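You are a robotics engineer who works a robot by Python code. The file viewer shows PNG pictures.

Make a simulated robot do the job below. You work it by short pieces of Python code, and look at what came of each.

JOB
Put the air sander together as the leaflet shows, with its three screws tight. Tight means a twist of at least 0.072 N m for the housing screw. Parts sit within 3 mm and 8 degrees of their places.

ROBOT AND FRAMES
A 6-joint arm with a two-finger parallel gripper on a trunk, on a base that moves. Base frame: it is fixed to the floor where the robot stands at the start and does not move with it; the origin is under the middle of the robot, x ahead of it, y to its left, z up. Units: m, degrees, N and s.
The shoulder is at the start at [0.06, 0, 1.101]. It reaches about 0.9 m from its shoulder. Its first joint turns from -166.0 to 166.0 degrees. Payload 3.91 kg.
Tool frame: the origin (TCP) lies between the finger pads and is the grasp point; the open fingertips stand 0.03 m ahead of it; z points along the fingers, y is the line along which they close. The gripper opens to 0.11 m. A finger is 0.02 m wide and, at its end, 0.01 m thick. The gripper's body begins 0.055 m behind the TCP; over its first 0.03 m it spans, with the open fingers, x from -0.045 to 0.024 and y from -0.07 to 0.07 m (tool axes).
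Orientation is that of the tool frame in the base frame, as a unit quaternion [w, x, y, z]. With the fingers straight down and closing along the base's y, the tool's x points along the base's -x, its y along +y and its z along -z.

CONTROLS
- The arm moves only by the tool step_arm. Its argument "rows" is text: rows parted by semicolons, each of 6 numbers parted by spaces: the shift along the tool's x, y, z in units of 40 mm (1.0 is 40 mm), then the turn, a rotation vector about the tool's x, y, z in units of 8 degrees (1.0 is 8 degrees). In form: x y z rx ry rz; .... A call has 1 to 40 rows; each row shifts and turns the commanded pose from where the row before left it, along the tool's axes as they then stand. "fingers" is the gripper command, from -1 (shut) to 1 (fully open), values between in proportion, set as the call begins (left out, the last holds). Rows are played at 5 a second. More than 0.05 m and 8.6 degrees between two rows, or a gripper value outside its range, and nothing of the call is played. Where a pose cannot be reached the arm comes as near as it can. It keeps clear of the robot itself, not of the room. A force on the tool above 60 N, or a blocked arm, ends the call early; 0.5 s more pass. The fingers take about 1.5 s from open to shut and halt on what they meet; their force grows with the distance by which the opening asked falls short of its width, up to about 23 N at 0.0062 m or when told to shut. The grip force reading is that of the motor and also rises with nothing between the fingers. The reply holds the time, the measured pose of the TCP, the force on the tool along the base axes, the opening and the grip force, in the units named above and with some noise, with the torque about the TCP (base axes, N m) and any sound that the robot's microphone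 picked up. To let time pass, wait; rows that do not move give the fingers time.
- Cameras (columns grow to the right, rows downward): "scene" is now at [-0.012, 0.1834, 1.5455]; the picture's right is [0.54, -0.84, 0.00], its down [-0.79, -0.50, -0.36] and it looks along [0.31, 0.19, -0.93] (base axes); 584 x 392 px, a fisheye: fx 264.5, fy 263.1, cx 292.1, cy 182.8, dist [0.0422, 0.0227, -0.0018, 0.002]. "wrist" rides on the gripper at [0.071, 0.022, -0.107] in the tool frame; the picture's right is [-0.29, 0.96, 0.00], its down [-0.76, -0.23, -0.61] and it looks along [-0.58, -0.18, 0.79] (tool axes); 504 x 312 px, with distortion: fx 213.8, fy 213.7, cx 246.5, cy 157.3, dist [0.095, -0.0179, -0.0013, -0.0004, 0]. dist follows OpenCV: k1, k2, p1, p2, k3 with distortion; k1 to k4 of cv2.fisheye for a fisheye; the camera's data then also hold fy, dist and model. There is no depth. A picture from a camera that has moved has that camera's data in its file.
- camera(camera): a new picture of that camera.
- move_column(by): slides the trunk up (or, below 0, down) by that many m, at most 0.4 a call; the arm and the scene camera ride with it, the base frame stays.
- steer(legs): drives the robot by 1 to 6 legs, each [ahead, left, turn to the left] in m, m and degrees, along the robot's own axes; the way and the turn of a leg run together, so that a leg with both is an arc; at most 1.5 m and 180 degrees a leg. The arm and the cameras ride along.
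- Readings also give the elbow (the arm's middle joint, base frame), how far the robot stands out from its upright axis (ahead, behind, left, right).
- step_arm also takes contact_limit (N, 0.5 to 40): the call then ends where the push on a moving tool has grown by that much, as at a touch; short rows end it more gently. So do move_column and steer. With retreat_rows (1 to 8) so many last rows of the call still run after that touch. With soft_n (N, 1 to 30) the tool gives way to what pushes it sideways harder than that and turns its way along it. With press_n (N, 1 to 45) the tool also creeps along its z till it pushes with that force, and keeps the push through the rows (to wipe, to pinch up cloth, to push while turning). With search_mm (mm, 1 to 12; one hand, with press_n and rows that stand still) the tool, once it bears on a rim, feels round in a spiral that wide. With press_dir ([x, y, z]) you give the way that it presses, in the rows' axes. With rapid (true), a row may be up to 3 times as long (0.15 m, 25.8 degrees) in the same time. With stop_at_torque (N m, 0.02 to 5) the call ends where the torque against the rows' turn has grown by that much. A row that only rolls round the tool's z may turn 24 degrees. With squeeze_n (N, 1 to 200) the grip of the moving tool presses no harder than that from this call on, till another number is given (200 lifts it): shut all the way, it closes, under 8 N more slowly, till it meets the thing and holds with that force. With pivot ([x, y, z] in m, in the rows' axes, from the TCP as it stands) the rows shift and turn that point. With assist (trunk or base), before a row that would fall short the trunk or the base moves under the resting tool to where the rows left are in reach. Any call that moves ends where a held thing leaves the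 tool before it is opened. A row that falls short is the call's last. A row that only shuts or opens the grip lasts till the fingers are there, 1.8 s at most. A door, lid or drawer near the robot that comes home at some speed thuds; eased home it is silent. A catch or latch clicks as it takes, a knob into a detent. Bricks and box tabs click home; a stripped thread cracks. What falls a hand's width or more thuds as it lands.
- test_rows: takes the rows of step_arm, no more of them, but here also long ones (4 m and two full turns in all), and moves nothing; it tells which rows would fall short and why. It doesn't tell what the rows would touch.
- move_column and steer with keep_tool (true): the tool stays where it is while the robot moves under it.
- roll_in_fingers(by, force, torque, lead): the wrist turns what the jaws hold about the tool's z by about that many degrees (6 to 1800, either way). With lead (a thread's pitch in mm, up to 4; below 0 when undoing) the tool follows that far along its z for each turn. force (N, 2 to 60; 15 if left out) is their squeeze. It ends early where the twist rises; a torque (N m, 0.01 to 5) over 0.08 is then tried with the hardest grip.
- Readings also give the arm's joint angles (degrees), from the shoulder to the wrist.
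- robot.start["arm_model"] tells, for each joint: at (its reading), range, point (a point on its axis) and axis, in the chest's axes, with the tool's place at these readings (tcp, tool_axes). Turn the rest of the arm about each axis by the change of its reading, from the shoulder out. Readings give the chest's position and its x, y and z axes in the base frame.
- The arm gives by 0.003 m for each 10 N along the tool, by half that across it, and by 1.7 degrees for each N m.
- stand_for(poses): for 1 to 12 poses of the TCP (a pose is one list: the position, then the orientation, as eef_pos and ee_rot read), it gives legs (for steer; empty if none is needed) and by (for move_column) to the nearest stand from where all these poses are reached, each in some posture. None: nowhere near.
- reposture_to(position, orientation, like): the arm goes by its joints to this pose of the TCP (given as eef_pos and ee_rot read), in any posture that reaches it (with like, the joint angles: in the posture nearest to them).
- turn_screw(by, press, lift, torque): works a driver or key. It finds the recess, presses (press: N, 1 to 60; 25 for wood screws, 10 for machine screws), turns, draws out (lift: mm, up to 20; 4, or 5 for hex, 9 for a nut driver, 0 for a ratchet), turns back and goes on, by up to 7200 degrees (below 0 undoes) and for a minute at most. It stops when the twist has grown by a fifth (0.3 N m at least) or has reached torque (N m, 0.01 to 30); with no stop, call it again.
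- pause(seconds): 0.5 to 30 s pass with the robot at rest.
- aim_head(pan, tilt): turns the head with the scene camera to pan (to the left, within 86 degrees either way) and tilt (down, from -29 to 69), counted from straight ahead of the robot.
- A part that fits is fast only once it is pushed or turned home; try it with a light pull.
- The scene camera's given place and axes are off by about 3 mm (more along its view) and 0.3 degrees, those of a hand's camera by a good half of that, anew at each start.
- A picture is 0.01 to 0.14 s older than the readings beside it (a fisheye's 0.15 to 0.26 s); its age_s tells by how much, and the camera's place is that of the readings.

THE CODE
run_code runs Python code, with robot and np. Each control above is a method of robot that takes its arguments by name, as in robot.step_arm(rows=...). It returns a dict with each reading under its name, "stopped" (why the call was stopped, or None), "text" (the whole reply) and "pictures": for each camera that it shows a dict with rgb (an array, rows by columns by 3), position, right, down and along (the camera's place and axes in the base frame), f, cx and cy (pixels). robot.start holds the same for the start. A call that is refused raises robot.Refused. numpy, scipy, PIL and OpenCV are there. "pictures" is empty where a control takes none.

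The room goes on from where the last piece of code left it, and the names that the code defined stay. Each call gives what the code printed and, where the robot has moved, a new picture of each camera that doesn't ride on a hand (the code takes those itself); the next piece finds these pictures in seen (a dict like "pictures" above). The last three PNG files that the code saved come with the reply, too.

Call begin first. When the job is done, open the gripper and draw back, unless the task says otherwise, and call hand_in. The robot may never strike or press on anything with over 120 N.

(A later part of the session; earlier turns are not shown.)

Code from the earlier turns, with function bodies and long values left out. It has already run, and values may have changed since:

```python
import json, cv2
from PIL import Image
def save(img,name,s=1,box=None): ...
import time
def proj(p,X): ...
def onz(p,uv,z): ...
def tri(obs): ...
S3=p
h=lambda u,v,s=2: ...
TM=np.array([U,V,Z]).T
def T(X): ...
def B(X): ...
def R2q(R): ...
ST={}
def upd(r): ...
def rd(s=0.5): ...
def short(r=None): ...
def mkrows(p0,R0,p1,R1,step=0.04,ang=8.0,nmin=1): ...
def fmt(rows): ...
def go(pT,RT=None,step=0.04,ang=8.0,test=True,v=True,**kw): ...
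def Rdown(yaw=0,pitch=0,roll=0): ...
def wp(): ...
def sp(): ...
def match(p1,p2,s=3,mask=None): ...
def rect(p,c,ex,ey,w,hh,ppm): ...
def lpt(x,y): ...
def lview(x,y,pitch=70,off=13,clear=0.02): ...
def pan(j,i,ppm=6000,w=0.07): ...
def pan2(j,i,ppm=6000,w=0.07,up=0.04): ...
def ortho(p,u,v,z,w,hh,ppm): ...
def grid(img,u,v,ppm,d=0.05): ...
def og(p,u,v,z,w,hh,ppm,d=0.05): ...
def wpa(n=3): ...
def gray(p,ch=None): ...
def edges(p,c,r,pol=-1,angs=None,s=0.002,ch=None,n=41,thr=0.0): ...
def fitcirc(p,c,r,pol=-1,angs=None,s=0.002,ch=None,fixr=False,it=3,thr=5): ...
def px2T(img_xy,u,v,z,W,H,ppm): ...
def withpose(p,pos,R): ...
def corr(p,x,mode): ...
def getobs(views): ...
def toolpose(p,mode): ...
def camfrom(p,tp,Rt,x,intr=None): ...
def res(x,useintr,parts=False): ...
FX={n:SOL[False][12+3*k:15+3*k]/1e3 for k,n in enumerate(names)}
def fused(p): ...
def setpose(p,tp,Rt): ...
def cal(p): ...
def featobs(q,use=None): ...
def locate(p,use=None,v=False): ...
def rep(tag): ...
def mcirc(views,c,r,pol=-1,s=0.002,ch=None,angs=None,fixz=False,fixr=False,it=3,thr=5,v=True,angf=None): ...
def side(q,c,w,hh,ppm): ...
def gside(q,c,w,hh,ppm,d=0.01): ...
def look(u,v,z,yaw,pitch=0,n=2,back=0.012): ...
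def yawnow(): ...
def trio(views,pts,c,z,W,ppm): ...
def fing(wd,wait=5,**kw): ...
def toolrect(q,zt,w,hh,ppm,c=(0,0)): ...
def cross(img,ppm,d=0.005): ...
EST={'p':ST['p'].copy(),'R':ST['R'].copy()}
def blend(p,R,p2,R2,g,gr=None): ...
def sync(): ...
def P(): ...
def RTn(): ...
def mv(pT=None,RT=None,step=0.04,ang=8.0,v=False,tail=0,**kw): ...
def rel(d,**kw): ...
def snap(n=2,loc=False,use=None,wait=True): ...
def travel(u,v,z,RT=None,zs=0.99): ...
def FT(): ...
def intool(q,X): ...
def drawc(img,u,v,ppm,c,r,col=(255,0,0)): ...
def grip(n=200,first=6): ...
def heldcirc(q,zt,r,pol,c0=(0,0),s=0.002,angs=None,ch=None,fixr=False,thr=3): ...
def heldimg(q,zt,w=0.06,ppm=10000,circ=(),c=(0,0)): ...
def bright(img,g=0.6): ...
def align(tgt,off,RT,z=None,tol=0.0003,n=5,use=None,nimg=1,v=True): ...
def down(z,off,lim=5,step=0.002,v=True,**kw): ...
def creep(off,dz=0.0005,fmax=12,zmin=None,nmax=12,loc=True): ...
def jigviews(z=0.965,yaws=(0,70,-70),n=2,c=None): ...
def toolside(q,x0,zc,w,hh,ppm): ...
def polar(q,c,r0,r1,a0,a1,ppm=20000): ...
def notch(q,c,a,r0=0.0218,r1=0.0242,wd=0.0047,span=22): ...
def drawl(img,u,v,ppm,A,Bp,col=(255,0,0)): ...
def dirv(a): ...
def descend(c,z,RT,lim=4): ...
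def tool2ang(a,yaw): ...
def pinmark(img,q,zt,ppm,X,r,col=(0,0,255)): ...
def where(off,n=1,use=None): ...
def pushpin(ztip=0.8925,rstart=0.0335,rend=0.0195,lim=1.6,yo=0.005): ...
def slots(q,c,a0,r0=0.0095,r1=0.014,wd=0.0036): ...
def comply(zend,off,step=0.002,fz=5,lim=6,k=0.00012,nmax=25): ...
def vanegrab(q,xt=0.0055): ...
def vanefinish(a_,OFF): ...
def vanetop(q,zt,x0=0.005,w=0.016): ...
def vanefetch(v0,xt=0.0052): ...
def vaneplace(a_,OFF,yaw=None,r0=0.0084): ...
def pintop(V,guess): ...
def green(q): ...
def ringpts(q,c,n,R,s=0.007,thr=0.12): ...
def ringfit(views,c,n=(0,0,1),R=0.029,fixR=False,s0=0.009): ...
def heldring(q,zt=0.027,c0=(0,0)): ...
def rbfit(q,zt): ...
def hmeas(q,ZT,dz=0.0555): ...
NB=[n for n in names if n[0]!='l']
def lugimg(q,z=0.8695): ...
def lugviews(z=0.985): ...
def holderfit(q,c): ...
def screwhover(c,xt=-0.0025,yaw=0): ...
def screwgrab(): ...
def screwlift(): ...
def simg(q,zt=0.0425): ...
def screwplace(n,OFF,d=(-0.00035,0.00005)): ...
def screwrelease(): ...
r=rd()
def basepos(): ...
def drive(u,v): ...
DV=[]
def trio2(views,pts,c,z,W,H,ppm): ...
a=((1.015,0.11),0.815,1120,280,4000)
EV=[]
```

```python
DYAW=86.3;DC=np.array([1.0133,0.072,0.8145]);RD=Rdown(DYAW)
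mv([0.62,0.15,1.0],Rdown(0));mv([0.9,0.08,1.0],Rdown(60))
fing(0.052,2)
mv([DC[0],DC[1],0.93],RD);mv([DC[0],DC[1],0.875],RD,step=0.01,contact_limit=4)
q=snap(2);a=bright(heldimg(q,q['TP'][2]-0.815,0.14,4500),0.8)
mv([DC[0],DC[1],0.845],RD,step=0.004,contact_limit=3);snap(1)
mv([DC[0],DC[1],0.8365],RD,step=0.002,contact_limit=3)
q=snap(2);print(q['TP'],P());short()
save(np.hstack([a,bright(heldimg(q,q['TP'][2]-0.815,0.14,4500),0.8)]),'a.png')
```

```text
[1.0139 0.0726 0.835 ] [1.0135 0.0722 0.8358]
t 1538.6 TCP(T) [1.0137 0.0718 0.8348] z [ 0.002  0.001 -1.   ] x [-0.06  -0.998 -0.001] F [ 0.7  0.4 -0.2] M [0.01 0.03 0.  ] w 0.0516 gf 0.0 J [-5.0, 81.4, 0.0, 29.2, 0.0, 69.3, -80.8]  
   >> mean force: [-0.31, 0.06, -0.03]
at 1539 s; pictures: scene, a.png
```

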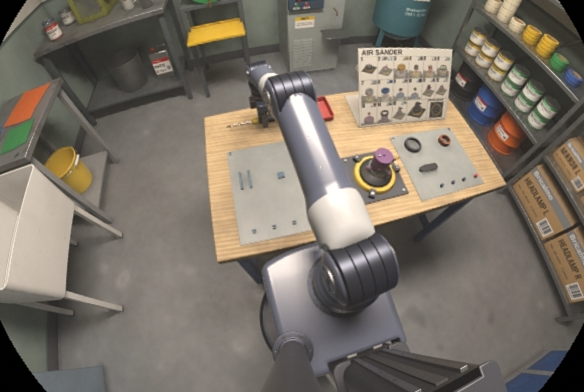

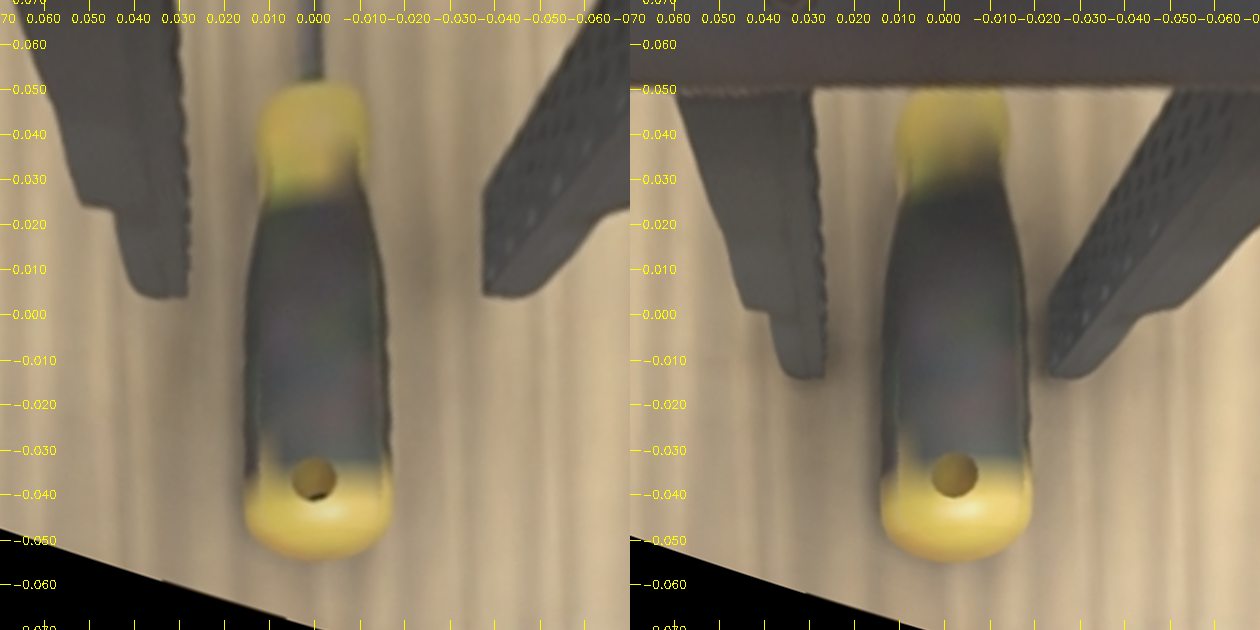

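```python
rel(RTn()@np.array([0,-0.0024,0]),tail=2)
grip();DHOME=(T(ST['p']).copy(),RTn().copy(),basepos());print(DHOME)
rel([0,0,0.03],step=0.004,v=True)
q=snap(2);short()
save(bright(heldimg(q,0.0205,0.14,4500),0.8),'a.png')
save(sp()['rgb'],'b.png',5,(200,80,320,160))
```

```text
t 1544.0 TCP(T) [1.0152 0.0723 0.8362] z [-0.002 -0.001 -1.   ] x [-0.066 -0.998  0.001] F [-0.   0.5 -0.2] M [-0.03  0.   -0.04] w 0.0325 gf 21.9 J [-4.9, 82.1, 0.0, 27.5, 0.1, 70.5, -80.4]  
   >> mean force: [0.16, -0.13, 0.02] | joints allow a turn about the tool's z of: [250.0, -90.0]
(array([1.0152, 0.0723, 0.8362]), array([[-0.0613, -0.9981,  0.0008],
       [-0.9981,  0.0613, -0.    ],
       [-0.    , -0.0008, -1.    ]]), (array([0.2945, 0.0011]), 0.7999999999999972))
t 1546.0 TCP(T) [1.0154 0.0727 0.8674] z [-0.002 -0.001 -1.   ] x [-0.066 -0.998  0.001] F [ 1.1 -0.  -0.8] M [-0.03  0.01  0.01] w 0.0325 gf 22.3 J [-4.9, 78.9, 0.0, 28.7, 0.1, 72.5, -80.5]  
   >> joints allow a turn about the tool's z of: [250.0, -90.0]
t 1546.5 TCP(T) [1.0155 0.0726 0.8672] z [-0.002 -0.001 -1.   ] x [-0.066 -0.998  0.001] F [ 0.2  0.  -1.5] M [-0.05  0.03 -0.04] w 0.0325 gf 21.6 J [-4.9, 79.0, 0.0, 28.7, 0.1, 72.5, -80.5]  
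   >> mean force: [-0.06, -0.23, -0.7]
at 1547 s; pictures: scene, a.png, b.png
```

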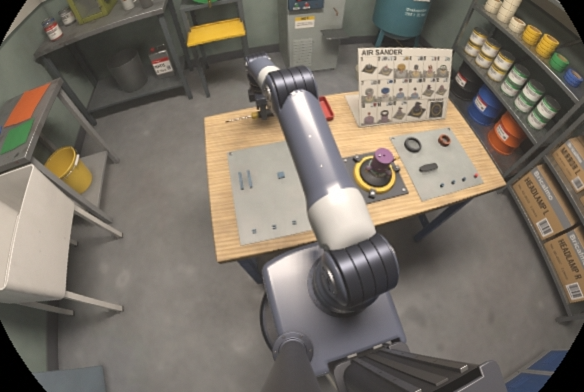

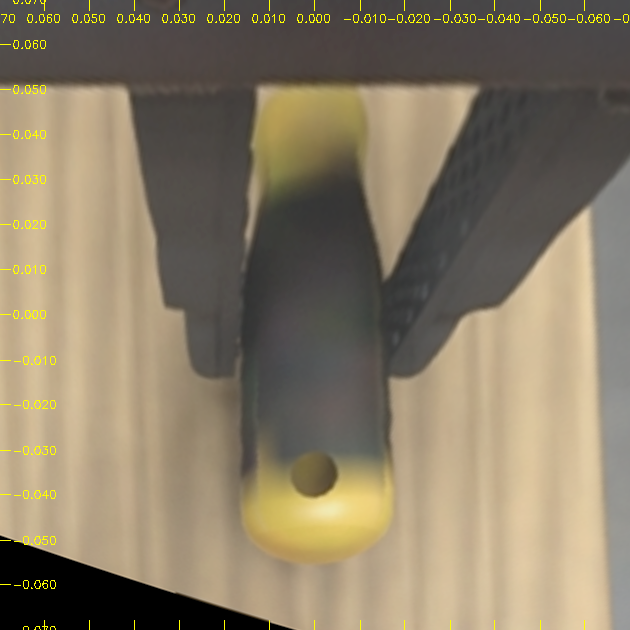

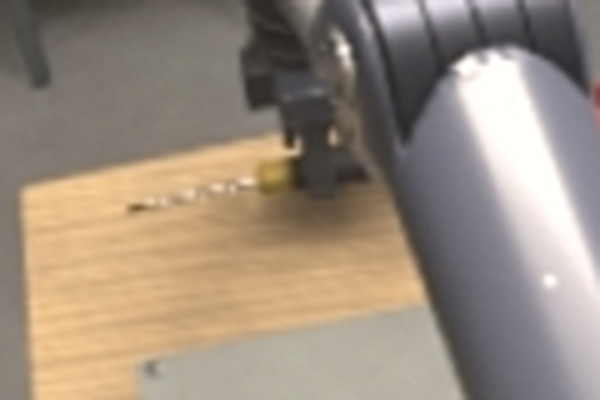

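```python
rel([0,0,0.08],step=0.02)
mv([0.8,0.2,0.95],Rdown(45),step=0.025,ang=6)
RL0=Rdown(-0.6);LANE=np.array([0.567,0.277])
mv([*LANE,0.95],RL0,step=0.025,ang=6)
mv([*LANE,0.855],RL0,step=0.01,contact_limit=4)
q=snap(2);a=bright(og(q,0.56,0.277,0.8005,0.16,0.16,4000,0.02),0.8)
mv([*LANE,0.841],RL0,step=0.003,contact_limit=3)
for k in range(16):
    rel([0,0,-0.0006],tail=3);F_=FT();print('%.1f %.1f'%(P()[2]*1e3,ST['p'][2]*1e3),F_.round(1),T(ST['r']['moment']).round(2))
    if F_[2]>1.0: break
q=snap(2)
save(np.hstack([a,bright(og(q,0.56,0.277,0.8005,0.16,0.16,4000,0.02),0.8)]),'a.png')
```

```text
840.3 840.1 [-0.2 -0.3 -1.1] [-0.02  0.05  0.  ]
839.7 840.3 [ 0.4  0.  -0.8] [ 0.02  0.02 -0.02]
839.3 840.3 [-0.2  0.  -0.9] [-0.01  0.04  0.04]
838.7 839.5 [ 0.2  0.  -0.7] [0.01 0.08 0.01]
838.2 838.8 [-0.1 -0.1 -1. ] [-0.02 -0.01  0.  ]
837.7 838.9 [-0.4  0.2 -0.8] [-0.    0.04  0.01]
837.2 837.6 [-0.1 -0.3 -1.2] [0.   0.01 0.02]
836.6 837.1 [-0.5 -0.1  0.4] [-0.   -0.03 -0.01]
836.1 837.1 [-0.5  0.1  0.3] [0.02 0.02 0.02]
835.7 836.7 [-1.4  0.8  2. ] [ 0.05 -0.08  0.03]
at 1569 s; pictures: scene, a.png
```

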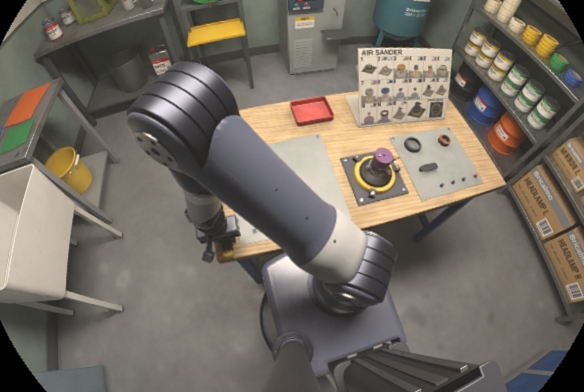

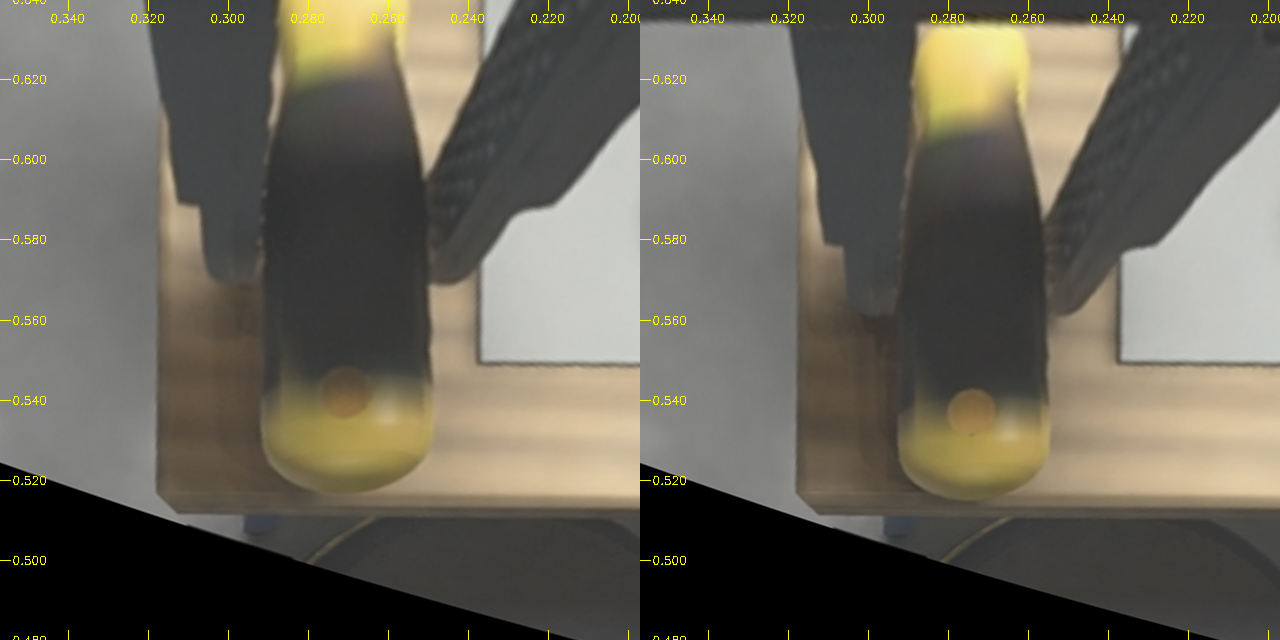

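```python
rel([0,0,0.0004],tail=2)
fing(0.046,7);short()
rel([0,0,0.05],step=0.006,contact_limit=4)
fing(0.11,4)
DV=[]
for (u,v,z,yaw,pi) in ((0.57,0.277,0.94,0,0),(0.68,0.277,0.93,0,0),(0.63,0.27,0.93,-90,0),(0.63,0.24,0.91,-90,25),(0.63,0.28,0.93,90,0),(0.63,0.3,0.91,90,-20)):
    try:
        if yaw==90 and pi==0: mv([u,v,z],Rdown(0))
        mv([u,v,z],Rdown(yaw,pi));DV.append(snap(2))
    except RuntimeError: pass
def lane(q,z=0.812): return rect(q,[0.615,0.277,z],[1,0,0],[0,1,0],0.24,0.05,5000)
save(np.vstack([bright(lane(q),0.8) for q in DV]),'a.png')
```

```text
t 1571.5 TCP(T) [0.5687 0.2766 0.8348] z [ 0.002 -0.001 -1.   ] x [-1.     0.008 -0.002] F [ 0.2 -0.1 -0.4] M [ 0.01 -0.04  0.  ] w 0.046 gf 0.0 J [-51.0, 48.9, 0.0, 110.7, -0.1, 20.3, 52.5]  
   >> mean force: [0.17, -0.09, 0.02] | joints allow a turn about the tool's z of: [120.0, -220.0]
at 1591 s; pictures: scene, a.png
```

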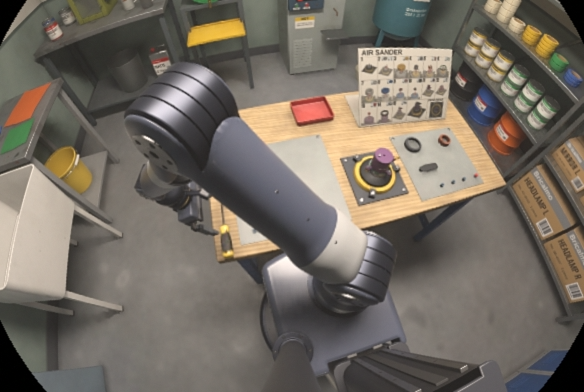

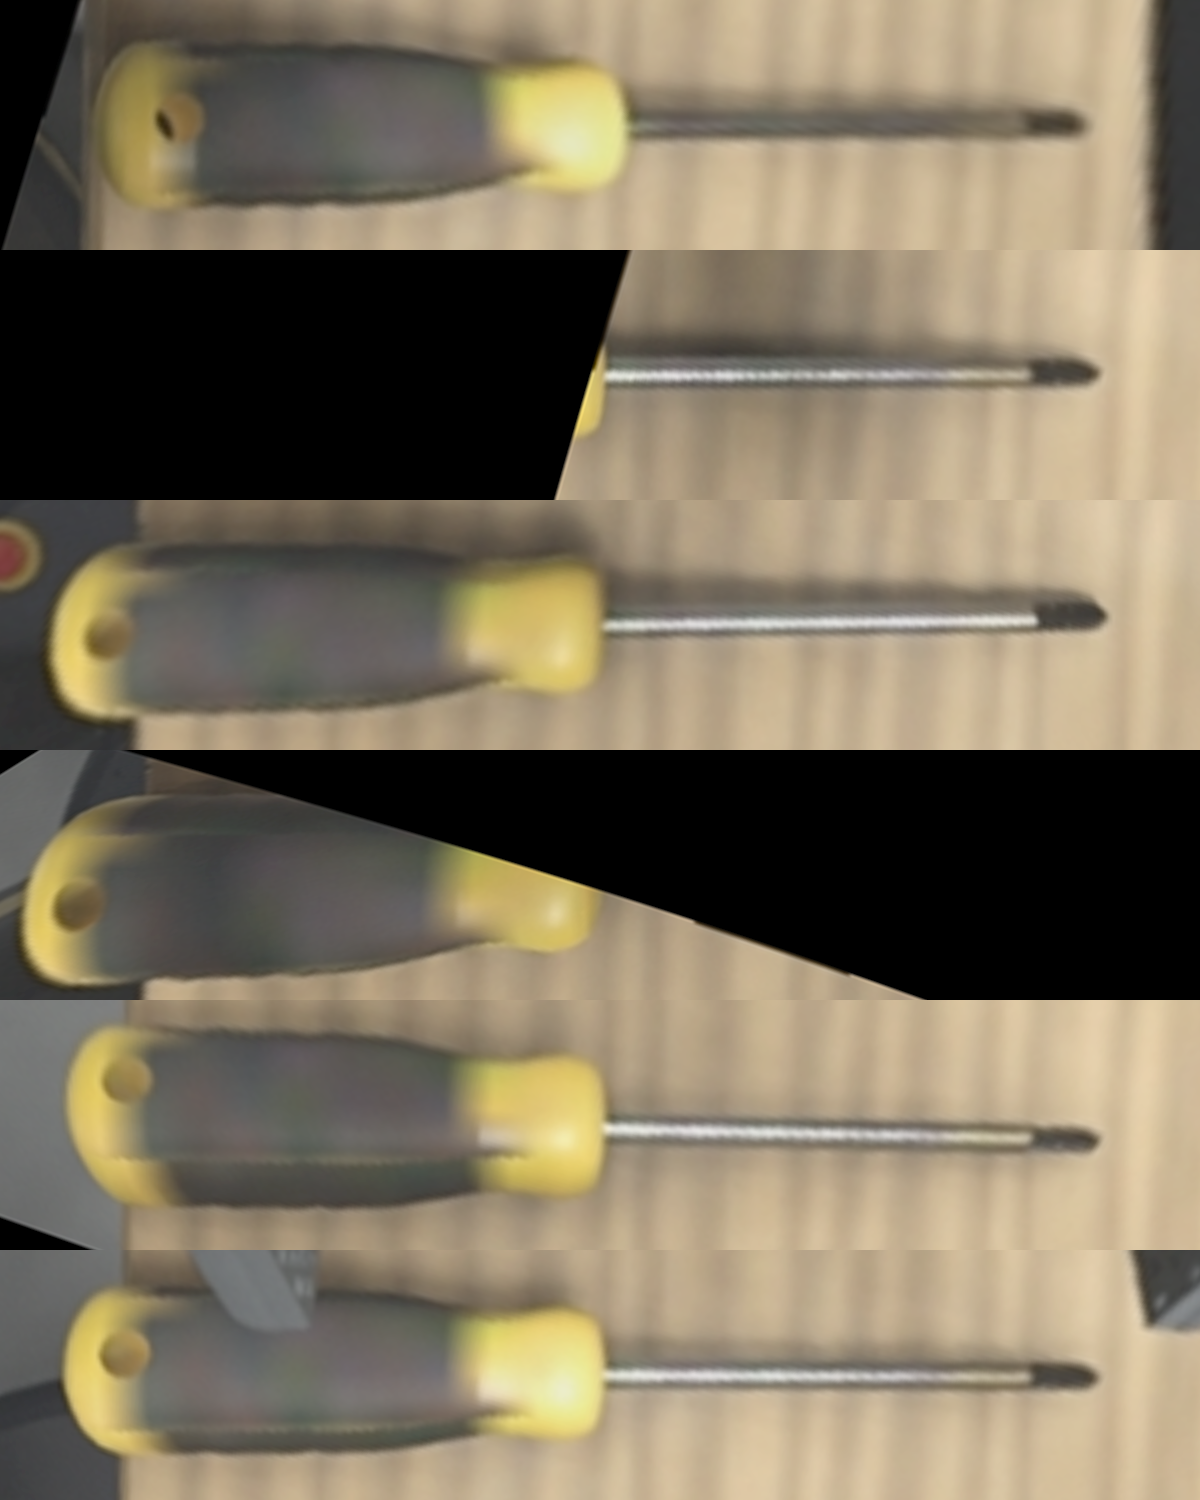

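```python
def trl(pts):
    obs=[(q,proj(q,B([0.615+(p_[0]+.5-600)/5000,0.277-(p_[1]+.5-125)/5000,0.812]))) for q,p_ in zip(DV,pts) if p_]
    X,e=tri(obs);return T(X),np.round(e,2)
print('tip',trl([(1088,124),(1100,122),(1107,114),None,(1100,140),(1099,127)]))
print('black',trl([(1028,124),(1031,122),(1038,115),None,(1031,139),(1031,127)]))
print('root',trl([None,(606,124),(606,121),None,(606,131),(606,127)]))
print('hole',trl([(180,118),None,(109,136),(78,156),(126,78),(124,103)]))
print('butt',trl([(98,125),None,(53,150),(25,170),(68,103),(65,118)]))
RH=Rdown(-0.2,86.3)
print(robot.stand_for(poses=[list(B([0.555,0.277,0.816]))+R2q(TM@RH),list(B([0.46,0.277,0.822]))+R2q(TM@RH)])['text'])
```

```text
tip (array([0.7189, 0.2766, 0.8043]), array([0.44, 0.2 , 0.42, 0.45, 0.28]))
black (array([0.7041, 0.2767, 0.8062]), array([0.84, 0.45, 0.71, 0.88, 0.32]))
root (array([0.6163, 0.2767, 0.8089]), array([0.22, 0.43, 0.17, 0.19]))
hole (array([0.5281, 0.2802, 0.8317]), array([0.39, 0.63, 0.86, 0.71, 0.42]))
butt (array([0.5148, 0.277 , 0.8271]), array([2.46, 0.88, 3.12, 0.94, 1.16]))
legs: []
by: 0.0
at 1591 s; pictures: scene
```

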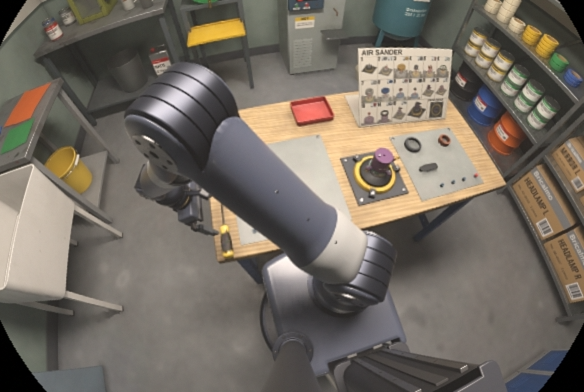

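```python
mv([0.62,0.25,1.0],Rdown(0))
drive(0.0,0.0)
print(P())
RH=Rdown(-0.1,86.3);TG=np.array([0.553,0.2768,0.8151]);AX=RH[:,2]
pre=TG-AX*0.095
for tgt in (pre+[0,0,0.1],):
    print(robot.test_rows(rows=fmt(mkrows(EST['p'],EST['R'],B(tgt),TM@RH)))['text'])
```

```text
t 1596.1 TCP(T) [0.3193 0.2468 0.9998] z [-0.004  0.002 -1.   ] x [-1.    -0.008  0.004] F [-0.9  0.5  0.2] M [ 0.01 -0.01 -0.02] w 0.1102 gf 0.2 J [-41.6, 24.7, 0.0, 106.0, 0.3, 49.4, 42.4]  
(array([-0.0019,  0.0021]), 1.6000000000000014)
[0.3193 0.2468 0.9998]
would fall short: row 11 (row 11: joint 6 at its end (1 is at the shoulder); short by 0.004 m and 3.0 degrees; another posture of the arm reaches the last pose; with assist the robot looks for a place from which the rows are in reach)
at 1596 s; pictures: scene
```

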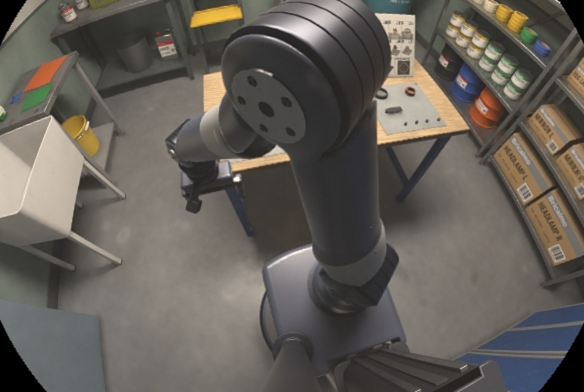

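```python
RH=Rdown(179.9,-86.3);AX=RH[:,2];print(RH)
pre=TG-AX*0.095
mv([0.33,0.277,1.0],Rdown(90));mv([0.33,0.277,1.0],Rdown(179.9),v=True)
mv(pre+[0,0,0.1],RH,step=0.025,ang=6,v=True)
print(robot.test_rows(rows=fmt(mkrows(EST['p'],EST['R'],B(pre),TM@RH)+mkrows(B(pre),TM@RH,B(TG),TM@RH)))['text'])
q=snap(2);save(q['rgb'],'a.png',2);print(T(ST['r']['elbow']))
```

```text
[[ 0.0645 -0.0017  0.9979]
 [-0.0001 -1.     -0.0017]
 [ 0.9979  0.     -0.0645]]
t 1601.9 TCP(T) [0.3292 0.2771 0.9997] z [ 0.002  0.004 -1.   ] x [1.    0.001 0.002] F [0.2 0.3 0.3] M [ 0.01 -0.01  0.  ] w 0.1102 gf 0.1 J [-43.9, 28.0, 0.0, 100.7, 0.1, 50.9, -134.8]  
   >> joints allow a turn about the tool's z of: [300.0, -30.0]
t 1605.3 TCP(T) [0.4583 0.2778 0.9222] z [ 0.998 -0.    -0.067] x [0.067 0.003 0.998] F [ 0.7 -0.4 -0.6] M [ 0.   -0.04 -0.01] w 0.1102 gf 0.1 J [-53.2, 67.2, 0.0, 104.9, -124.6, 81.7, -6.6]  
   >> joints allow a turn about the tool's z of: [170.0, -160.0]
every row is in reach
[0.2428 0.2623 1.2723]
at 1606 s; pictures: scene, a.png
```

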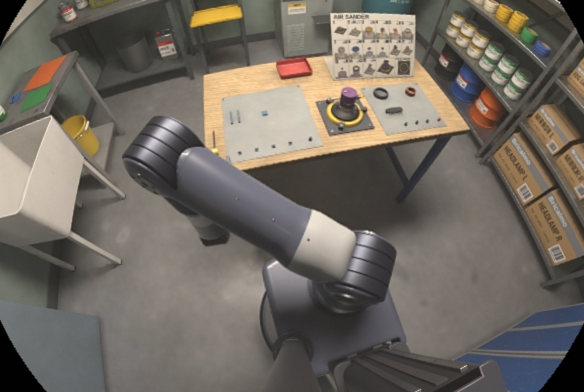

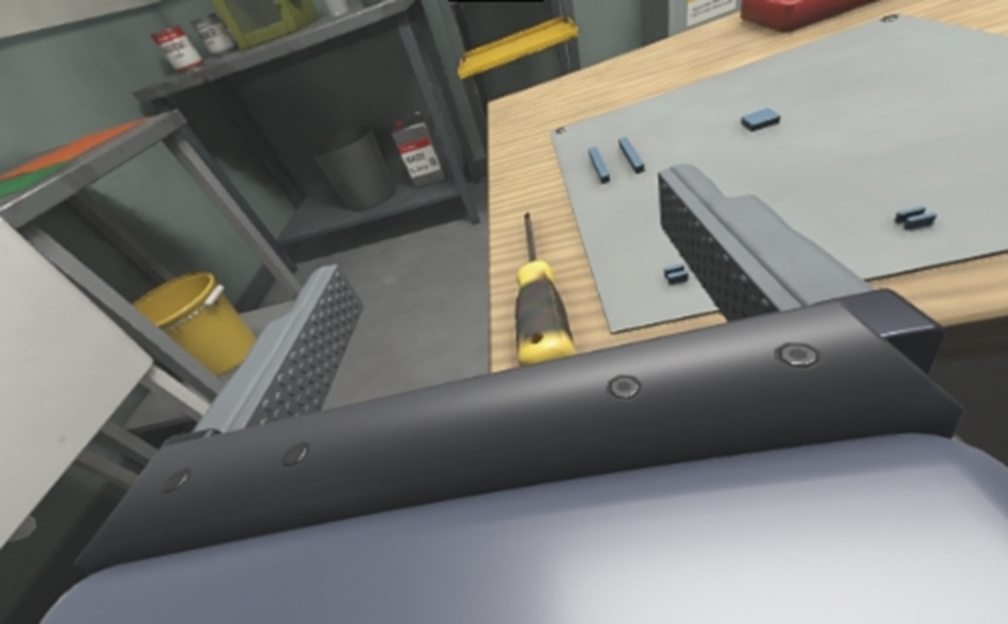

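```python
HV=[q]
fing(0.05,3)
mv(pre+[0,0,0.04],RH,step=0.01,contact_limit=5);HV.append(snap(2))
mv(pre,RH,step=0.005,contact_limit=4);HV.append(snap(2));short()
KP=dict(tip=[0.7189,0.2766,0.8043],hole=[0.5281,0.2802,0.8317],butt=[0.513,0.2768,0.8177],root=[0.6163,0.2767,0.811],mat=[0.5485,0.2378,0.803],corner=[0.516,0.3165,0.8005])
def overlay(q,box=(200,60,360,200),s=5):
    im=np.array(Image.fromarray(q['rgb']).crop(box).resize(((box[2]-box[0])*s,(box[3]-box[1])*s),Image.BICUBIC))
    for n,X in KP.items():
        uv=(proj(q,B(X))-box[:2]+.5)*s-.5;cv2.drawMarker(im,(int(uv[0]),int(uv[1])),(255,0,0),cv2.MARKER_CROSS,12,1)
    return im
save(np.hstack([overlay(HV[1],(190,40,350,190)),overlay(HV[2],(190,10,350,160))]),'a.png')
```

```text
t 1613.3 TCP(T) [0.4583 0.2764 0.8212] z [ 0.998  0.003 -0.066] x [ 0.066 -0.003  0.998] F [ 0.3 -0.2  0.5] M [0.02 0.02 0.01] w 0.0503 gf 0.1 J [-53.0, 84.1, 0.0, 94.2, -125.4, 85.2, -1.2]  
   >> mean force: [-0.11, -0.09, 0.4]
at 1613 s; pictures: scene, a.png
```

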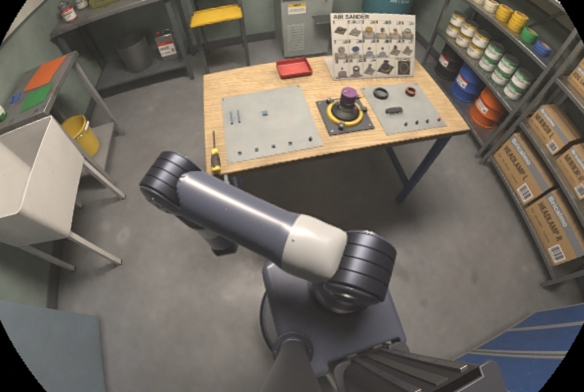

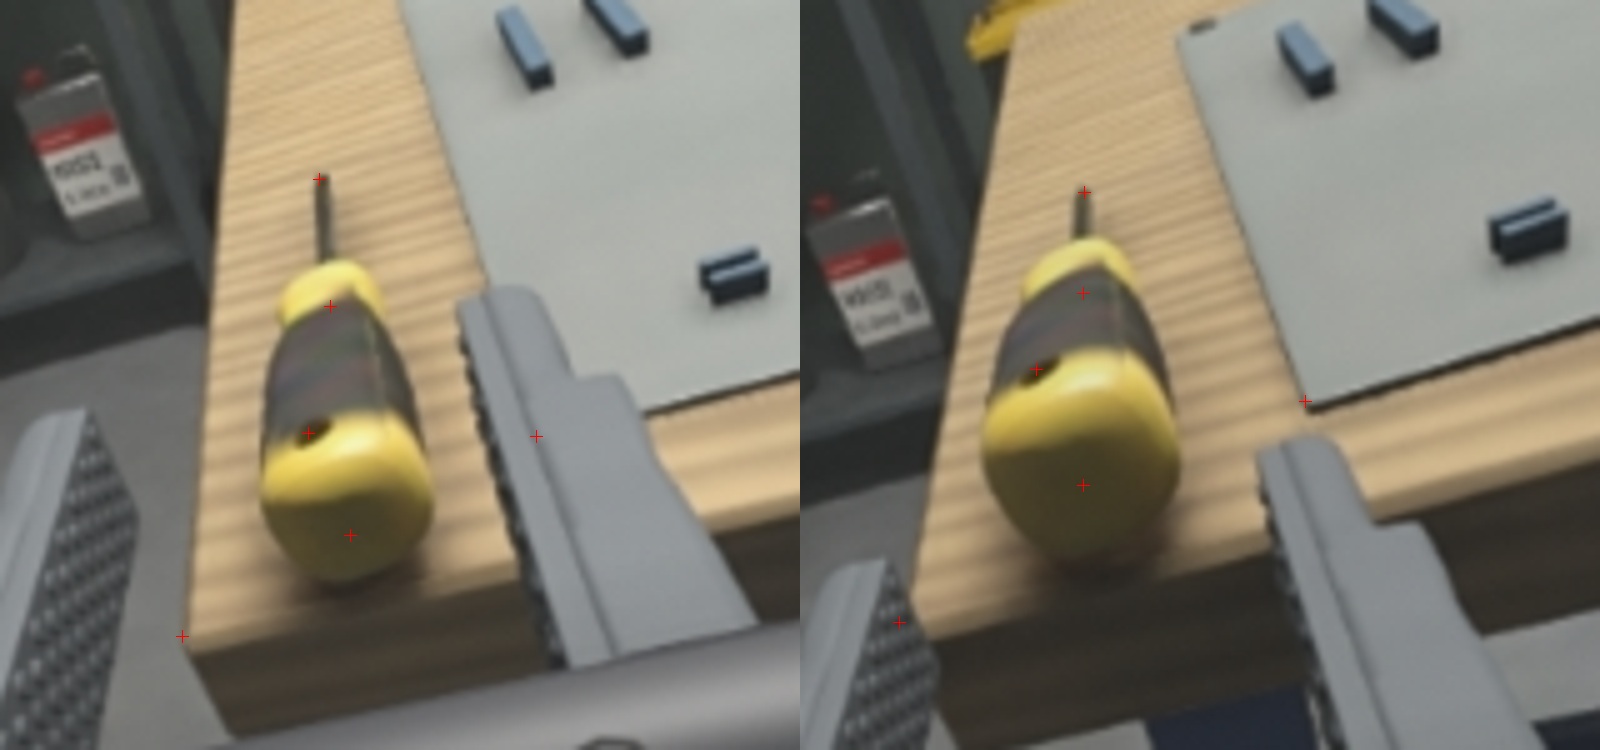

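```python
r=mv(TG-AX*0.05,RH,step=0.003,contact_limit=3);q=snap(1);print(intool(q,KP['butt']),intool(q,KP['tip']))
if not r['stopped']:
    r=mv(TG,RH,step=0.003,contact_limit=3);q=snap(3);print(intool(q,KP['butt']),intool(q,KP['tip']));short()
save(overlay(q,(140,0,380,200),4),'a.png')
```

```text
[-0.0001  0.0008  0.0091] [-0.0001  0.0008  0.2154]
[ 0.0002  0.0001 -0.0389] [ 0.0003 -0.0001  0.1674]
t 1621.5 TCP(T) [0.5523 0.2764 0.8153] z [ 0.998 -0.    -0.065] x [ 0.065 -0.002  0.998] F [-0.4 -0.2 -0.3] M [ 0.04  0.   -0.01] w 0.0503 gf 0.1 J [-42.2, 85.2, 0.0, 82.7, -135.2, 77.6, -8.3]  
   >> mean force: [-0.18, 0.14, 0.27]
at 1622 s; pictures: scene, a.png
```

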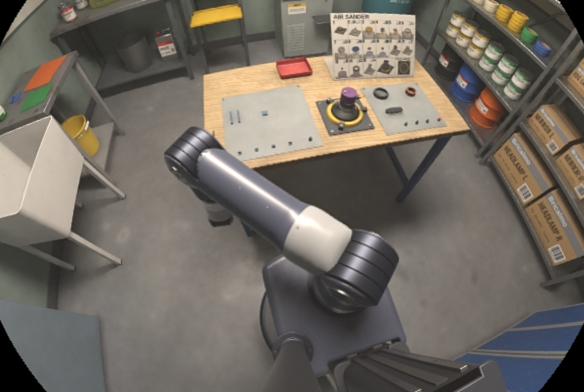

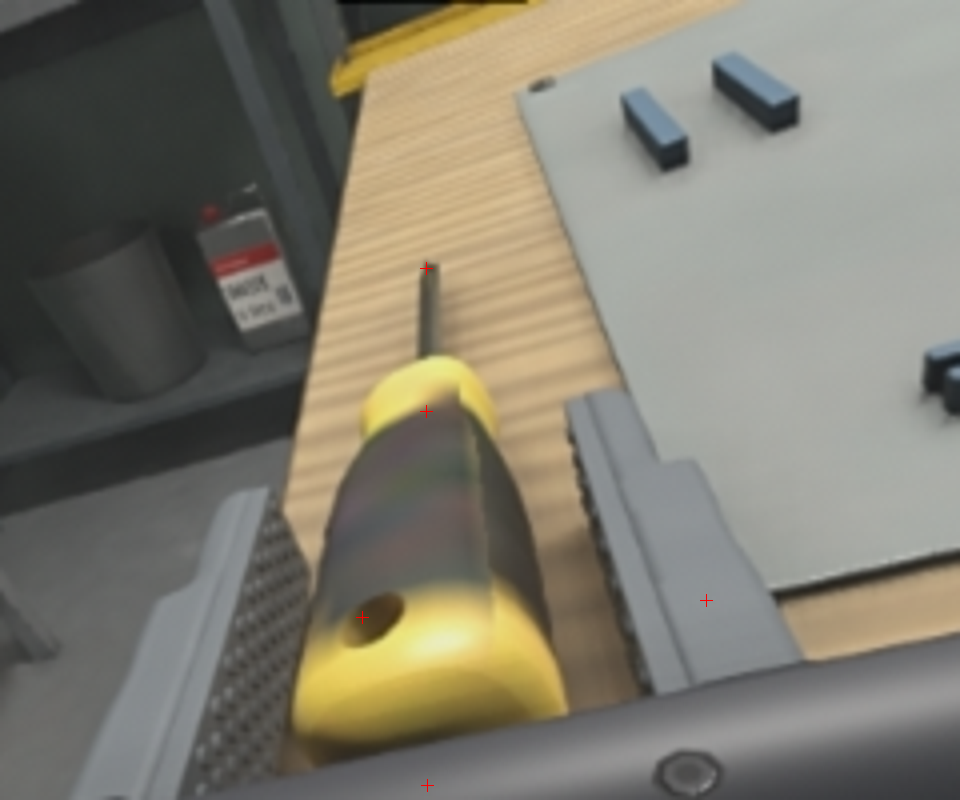

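```python
grip(n=200,first=6);q=snap(2);print(FT());HPOSE=(P().copy(),RTn().copy(),T(ST['p']).copy())
a=overlay(q,(140,0,380,200),3)
rel([0,0,0.03],step=0.003,contact_limit=5);rel([-0.02,0,0.07],step=0.015)
q=snap(3);short()
im=np.array(Image.fromarray(q['rgb']).crop((140,0,380,200)).resize((720,600),Image.BICUBIC))
for zt in (0.065,0.1,0.13,0.1674):
    uv=(proj(q,B(q['TP']+q['TR']@[0,0,zt]))-(140,0)+.5)*3-.5;cv2.drawMarker(im,(int(uv[0]),int(uv[1])),(255,0,0),cv2.MARKER_CROSS,8,1)
save(np.hstack([a,im]),'a.png')
```

```text
t 1626.2 TCP(T) [0.5524 0.2761 0.8152] z [ 0.998  0.001 -0.066] x [0.066 0.002 0.998] F [ 0.6  0.4 -0.4] M [-0.03  0.02 -0.01] w 0.0328 gf 22.0 J [-42.2, 85.3, 0.0, 82.7, -135.2, 77.7, -8.5]  
   >> mean force: [-0.38, 0.04, 0.03] | joints allow a turn about the tool's z of: [180.0, -160.0]
[-0.1628 -0.2114 -0.16  ]
t 1630.9 TCP(T) [0.5329 0.2761 0.9154] z [ 0.998 -0.    -0.066] x [0.066 0.    0.998] F [ 0.2 -1.1 -1. ] M [0.03 0.01 0.01] w 0.0328 gf 23.0 J [-44.1, 69.1, 0.0, 96.1, -132.8, 76.0, -10.9]  
   >> mean force: [0.1, 0.18, -0.59]
at 1631 s; pictures: scene, a.png
```

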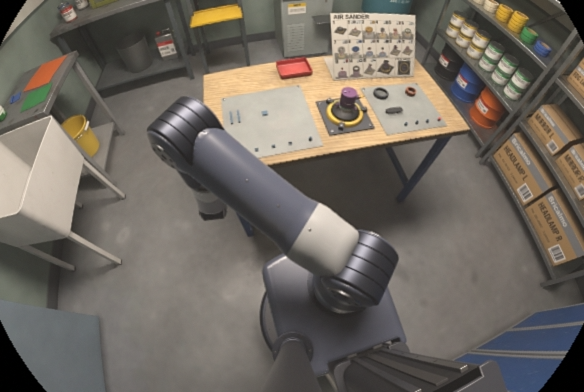

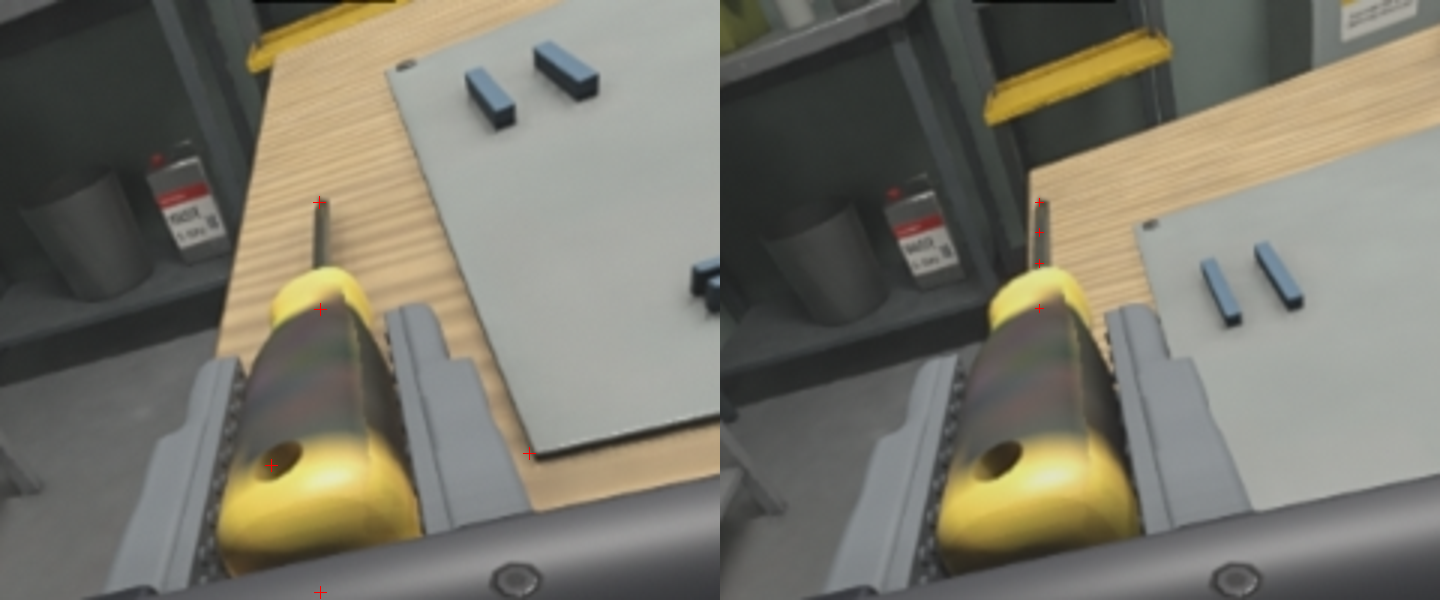

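```python
mv([0.48,0.277,1.05],RH,step=0.02)
mv([0.38,0.25,1.14],Rdown(179.9),step=0.02,ang=5,v=True)
mv([0.42,0.1,1.16],Rdown(90),step=0.025,ang=6);mv([0.42,0.0,1.16],Rdown(0),step=0.025,ang=6,v=True)
p_,hd=basepos()
r=upd(robot.steer(legs=[[0,-0.215,0],[0.25,0,0]]));sync();short();print(basepos())
q=snap(3,True,NB);print(q['O'],q.get('d'),q.get('e'))
save(q['rgb'],'a.png',2.5)
```

```text
t 1637.1 TCP(T) [0.3789 0.2499 1.1396] z [ 0.007 -0.003 -1.   ] x [ 1.    -0.001  0.007] F [-0.  -0.3  0.2] M [ 0.01  0.01 -0.03] w 0.0328 gf 22.3 J [-36.6, 18.8, 0.0, 85.8, -0.3, 75.1, -141.9]  
   >> joints allow a turn about the tool's z of: [310.0, -30.0]
t 1643.8 TCP(T) [ 0.4204 -0.0005  1.1584] z [-0.002  0.005 -1.   ] x [-1.     0.003  0.002] F [-0.7 -0.1 -0.6] M [-0.01 -0.01  0.  ] w 0.0328 gf 21.8 J [1.6, 11.4, 0.0, 91.2, 0.2, 77.5, -0.2]  
   >> joints allow a turn about the tool's z of: [170.0, -170.0]
t 1646.9 TCP(T) [ 0.6721 -0.2117  1.1592] z [-0.     0.004 -1.   ] x [-1.     0.003  0.   ] F [-0.1  0.9  0. ] M [ 0.03 -0.02 -0.04] w 0.0328 gf 22.2 J [1.5, 11.3, 0.0, 91.2, 0.2, 77.5, -0.3]  
(array([ 0.2434, -0.2133]), 1.1000000000000014)
['b1', 'b2', 'b3', 'c1', 'c2'] [-0.1848  0.4447  0.4457  0.0388  0.0014  0.0011] 0.052512323114245925
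at 1647 s; pictures: scene, a.png
```

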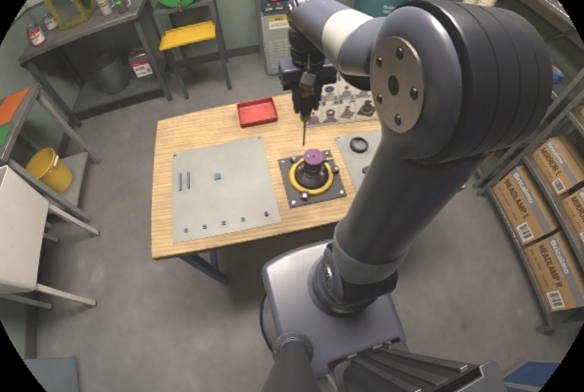

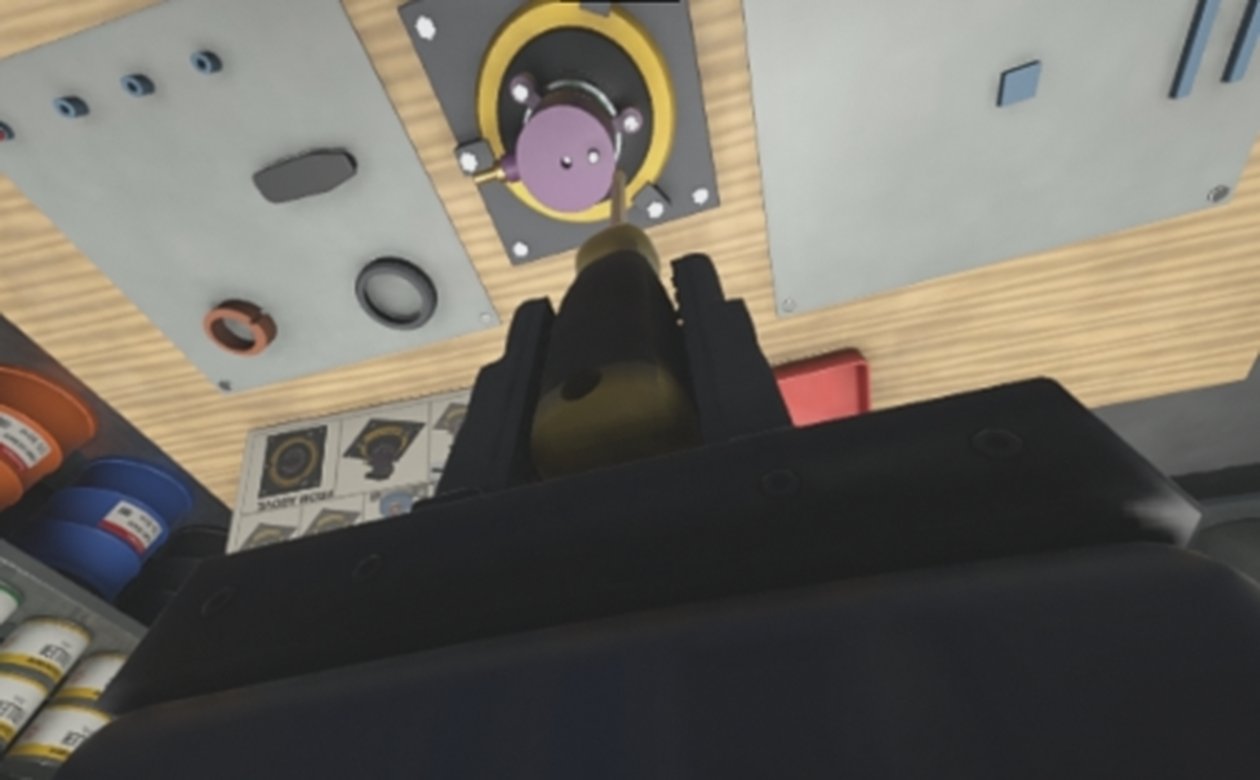

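```python
DOFF=np.array([0.0003,0.0007,0.1674]);HEADZ=0.8775
def tipimg(q,zt=None,ppm=14000): 
    return bright(heldimg(q,DOFF[2] if zt is None else zt,0.04,ppm),0.75)
def overscrew(n,yaw=0,h_=0.005):
    RJ=Rdown(yaw);tg=FX[n];tcp=tg-RJ@DOFF
    if np.linalg.norm(P()[:2]-tcp[:2])>0.004:
        mv(np.r_[P()[:2],max(P()[2],0.945+DOFF[2])],step=0.015,contact_limit=5)
        mv(np.r_[tcp[:2],0.945+DOFF[2]],RJ,step=0.02,ang=6);snap(1,True,NB)
        mv(np.r_[tcp[:2],HEADZ+0.015+DOFF[2]],RJ,step=0.005,contact_limit=3)
    q=align(tg,DOFF,RJ,z=HEADZ+h_,n=5,tol=0.0005,use=NB)
    return snap(3,True,NB)
a=tipimg(q)
q=overscrew('l3',0)
save(np.hstack([a,tipimg(q)]),'a.png')
```

```text
align [ 641.28 -263.2   892.04] err [ 0.26 -0.28 -9.54] rot [-0.22 -0.05  0.04] ['b1', 'b3', 'c1', 'c2'] 0.05
 align [ 641.17 -263.13  882.63] err [ 0.37 -0.34 -0.13] rot [-0.17 -0.11  0.02] ['b1', 'b3', 'c1'] 0.02
 align [ 641.18 -263.83  883.36] err [ 0.36  0.35 -0.86] rot [-0.22 -0.05  0.05] ['b1', 'b3', 'c1', 'c2'] 0.05
 align [ 641.62 -263.44  881.51] err [-0.08 -0.04  0.99] rot [-0.2  -0.07  0.06] ['b1', 'b3', 'c1', 'c2'] 0.09
at 1657 s; pictures: scene, a.png
```

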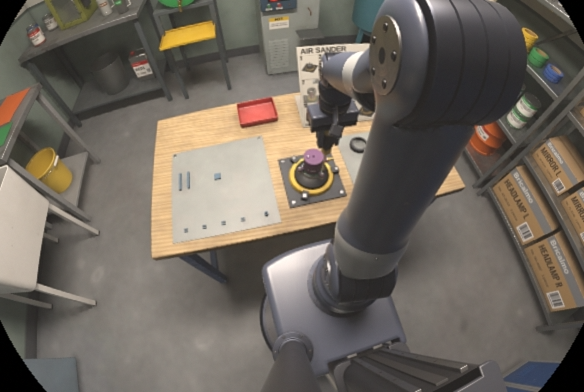

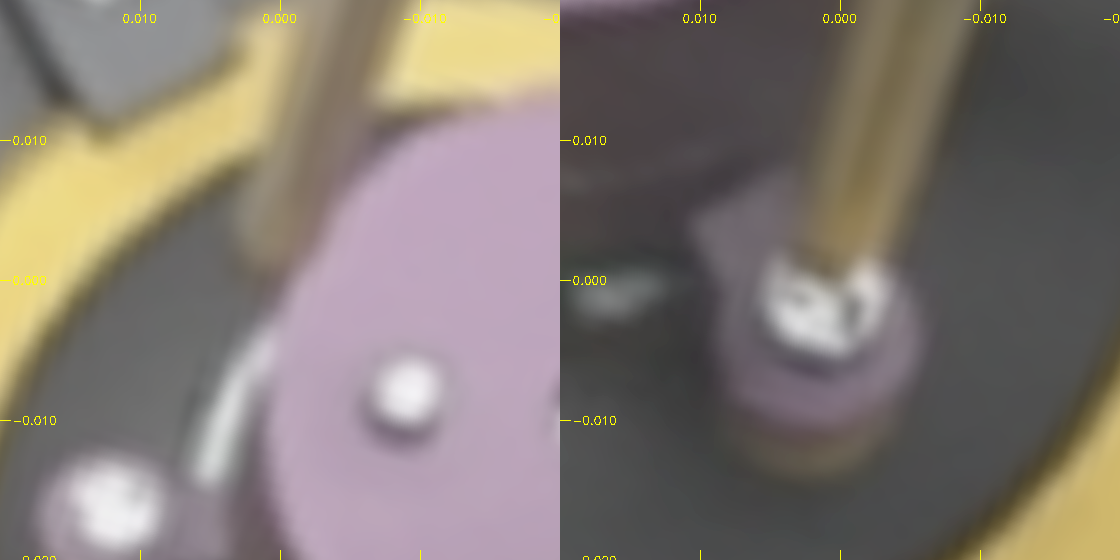

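```python
DOFF=np.array([-0.0002,0.0007,0.1674])
t0=time.time()
r=upd(robot.turn_screw(by=2500,press=10,lift=4,torque=0.12));sync();print(r['text']);print(time.time()-t0)
q=snap(3,True,NB);print((q['TP']+q['TR']@DOFF)*1e3,q['O']);short()
save(np.hstack([tipimg(q),np.array(Image.fromarray(q['rgb']).crop((170,20,340,190)).resize((560,560),Image.BICUBIC))]),'a.png')
```

```text
clock: 1711.2
eef_pos: [0.61, 0.3278, 1.0441]
ee_rot: [0.002, 0.69, 0.724, -0.001]
wrist_force: [0.3, 0.4, -0.4]
moment: [0.01, 0.0, 0.02]
grip_width: 0.0328
gripper_force: 22.0
joint angles: [10.4, 16.4, 0.0, 107.3, -0.1, 56.5, 128.8]
elbow: [0.4121, 0.1555, 1.4623]
trunk travel left (down, up): [-0.544, 0.046]
robot x, y, heading: [0.3194, 0.0527, 51.7]
stands out: [0.485, 0.296, 0.296, 0.296]
chest position: [0.3209, 0.0585, 1.1038]
chest axes: [[0.6185, 0.7858, -0.0004], [-0.7858, 0.6185, -0.0003], [0.0, 0.0006, 1.0]]
head pan, tilt: [-15.0, 59.9]
turned: 808.0
64.70612359046936
[ 640.0751 -264.4134  878.2757] ['b3', 'b4', 'c2', 'c3']
t 1711.7 TCP(T) [ 0.6405 -0.2635  1.0443] z [-0.002 -0.004 -1.   ] x [ 0.743  0.669 -0.004] F [-0.   1.  -0.1] M [ 0.02 -0.01  0.  ] w 0.0328 gf 22.1 J [10.5, 16.3, 0.0, 107.3, -0.1, 56.5, 128.8]  
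   >> mean force: [0.14, -0.41, -0.51]
at 1712 s; pictures: scene, a.png
```

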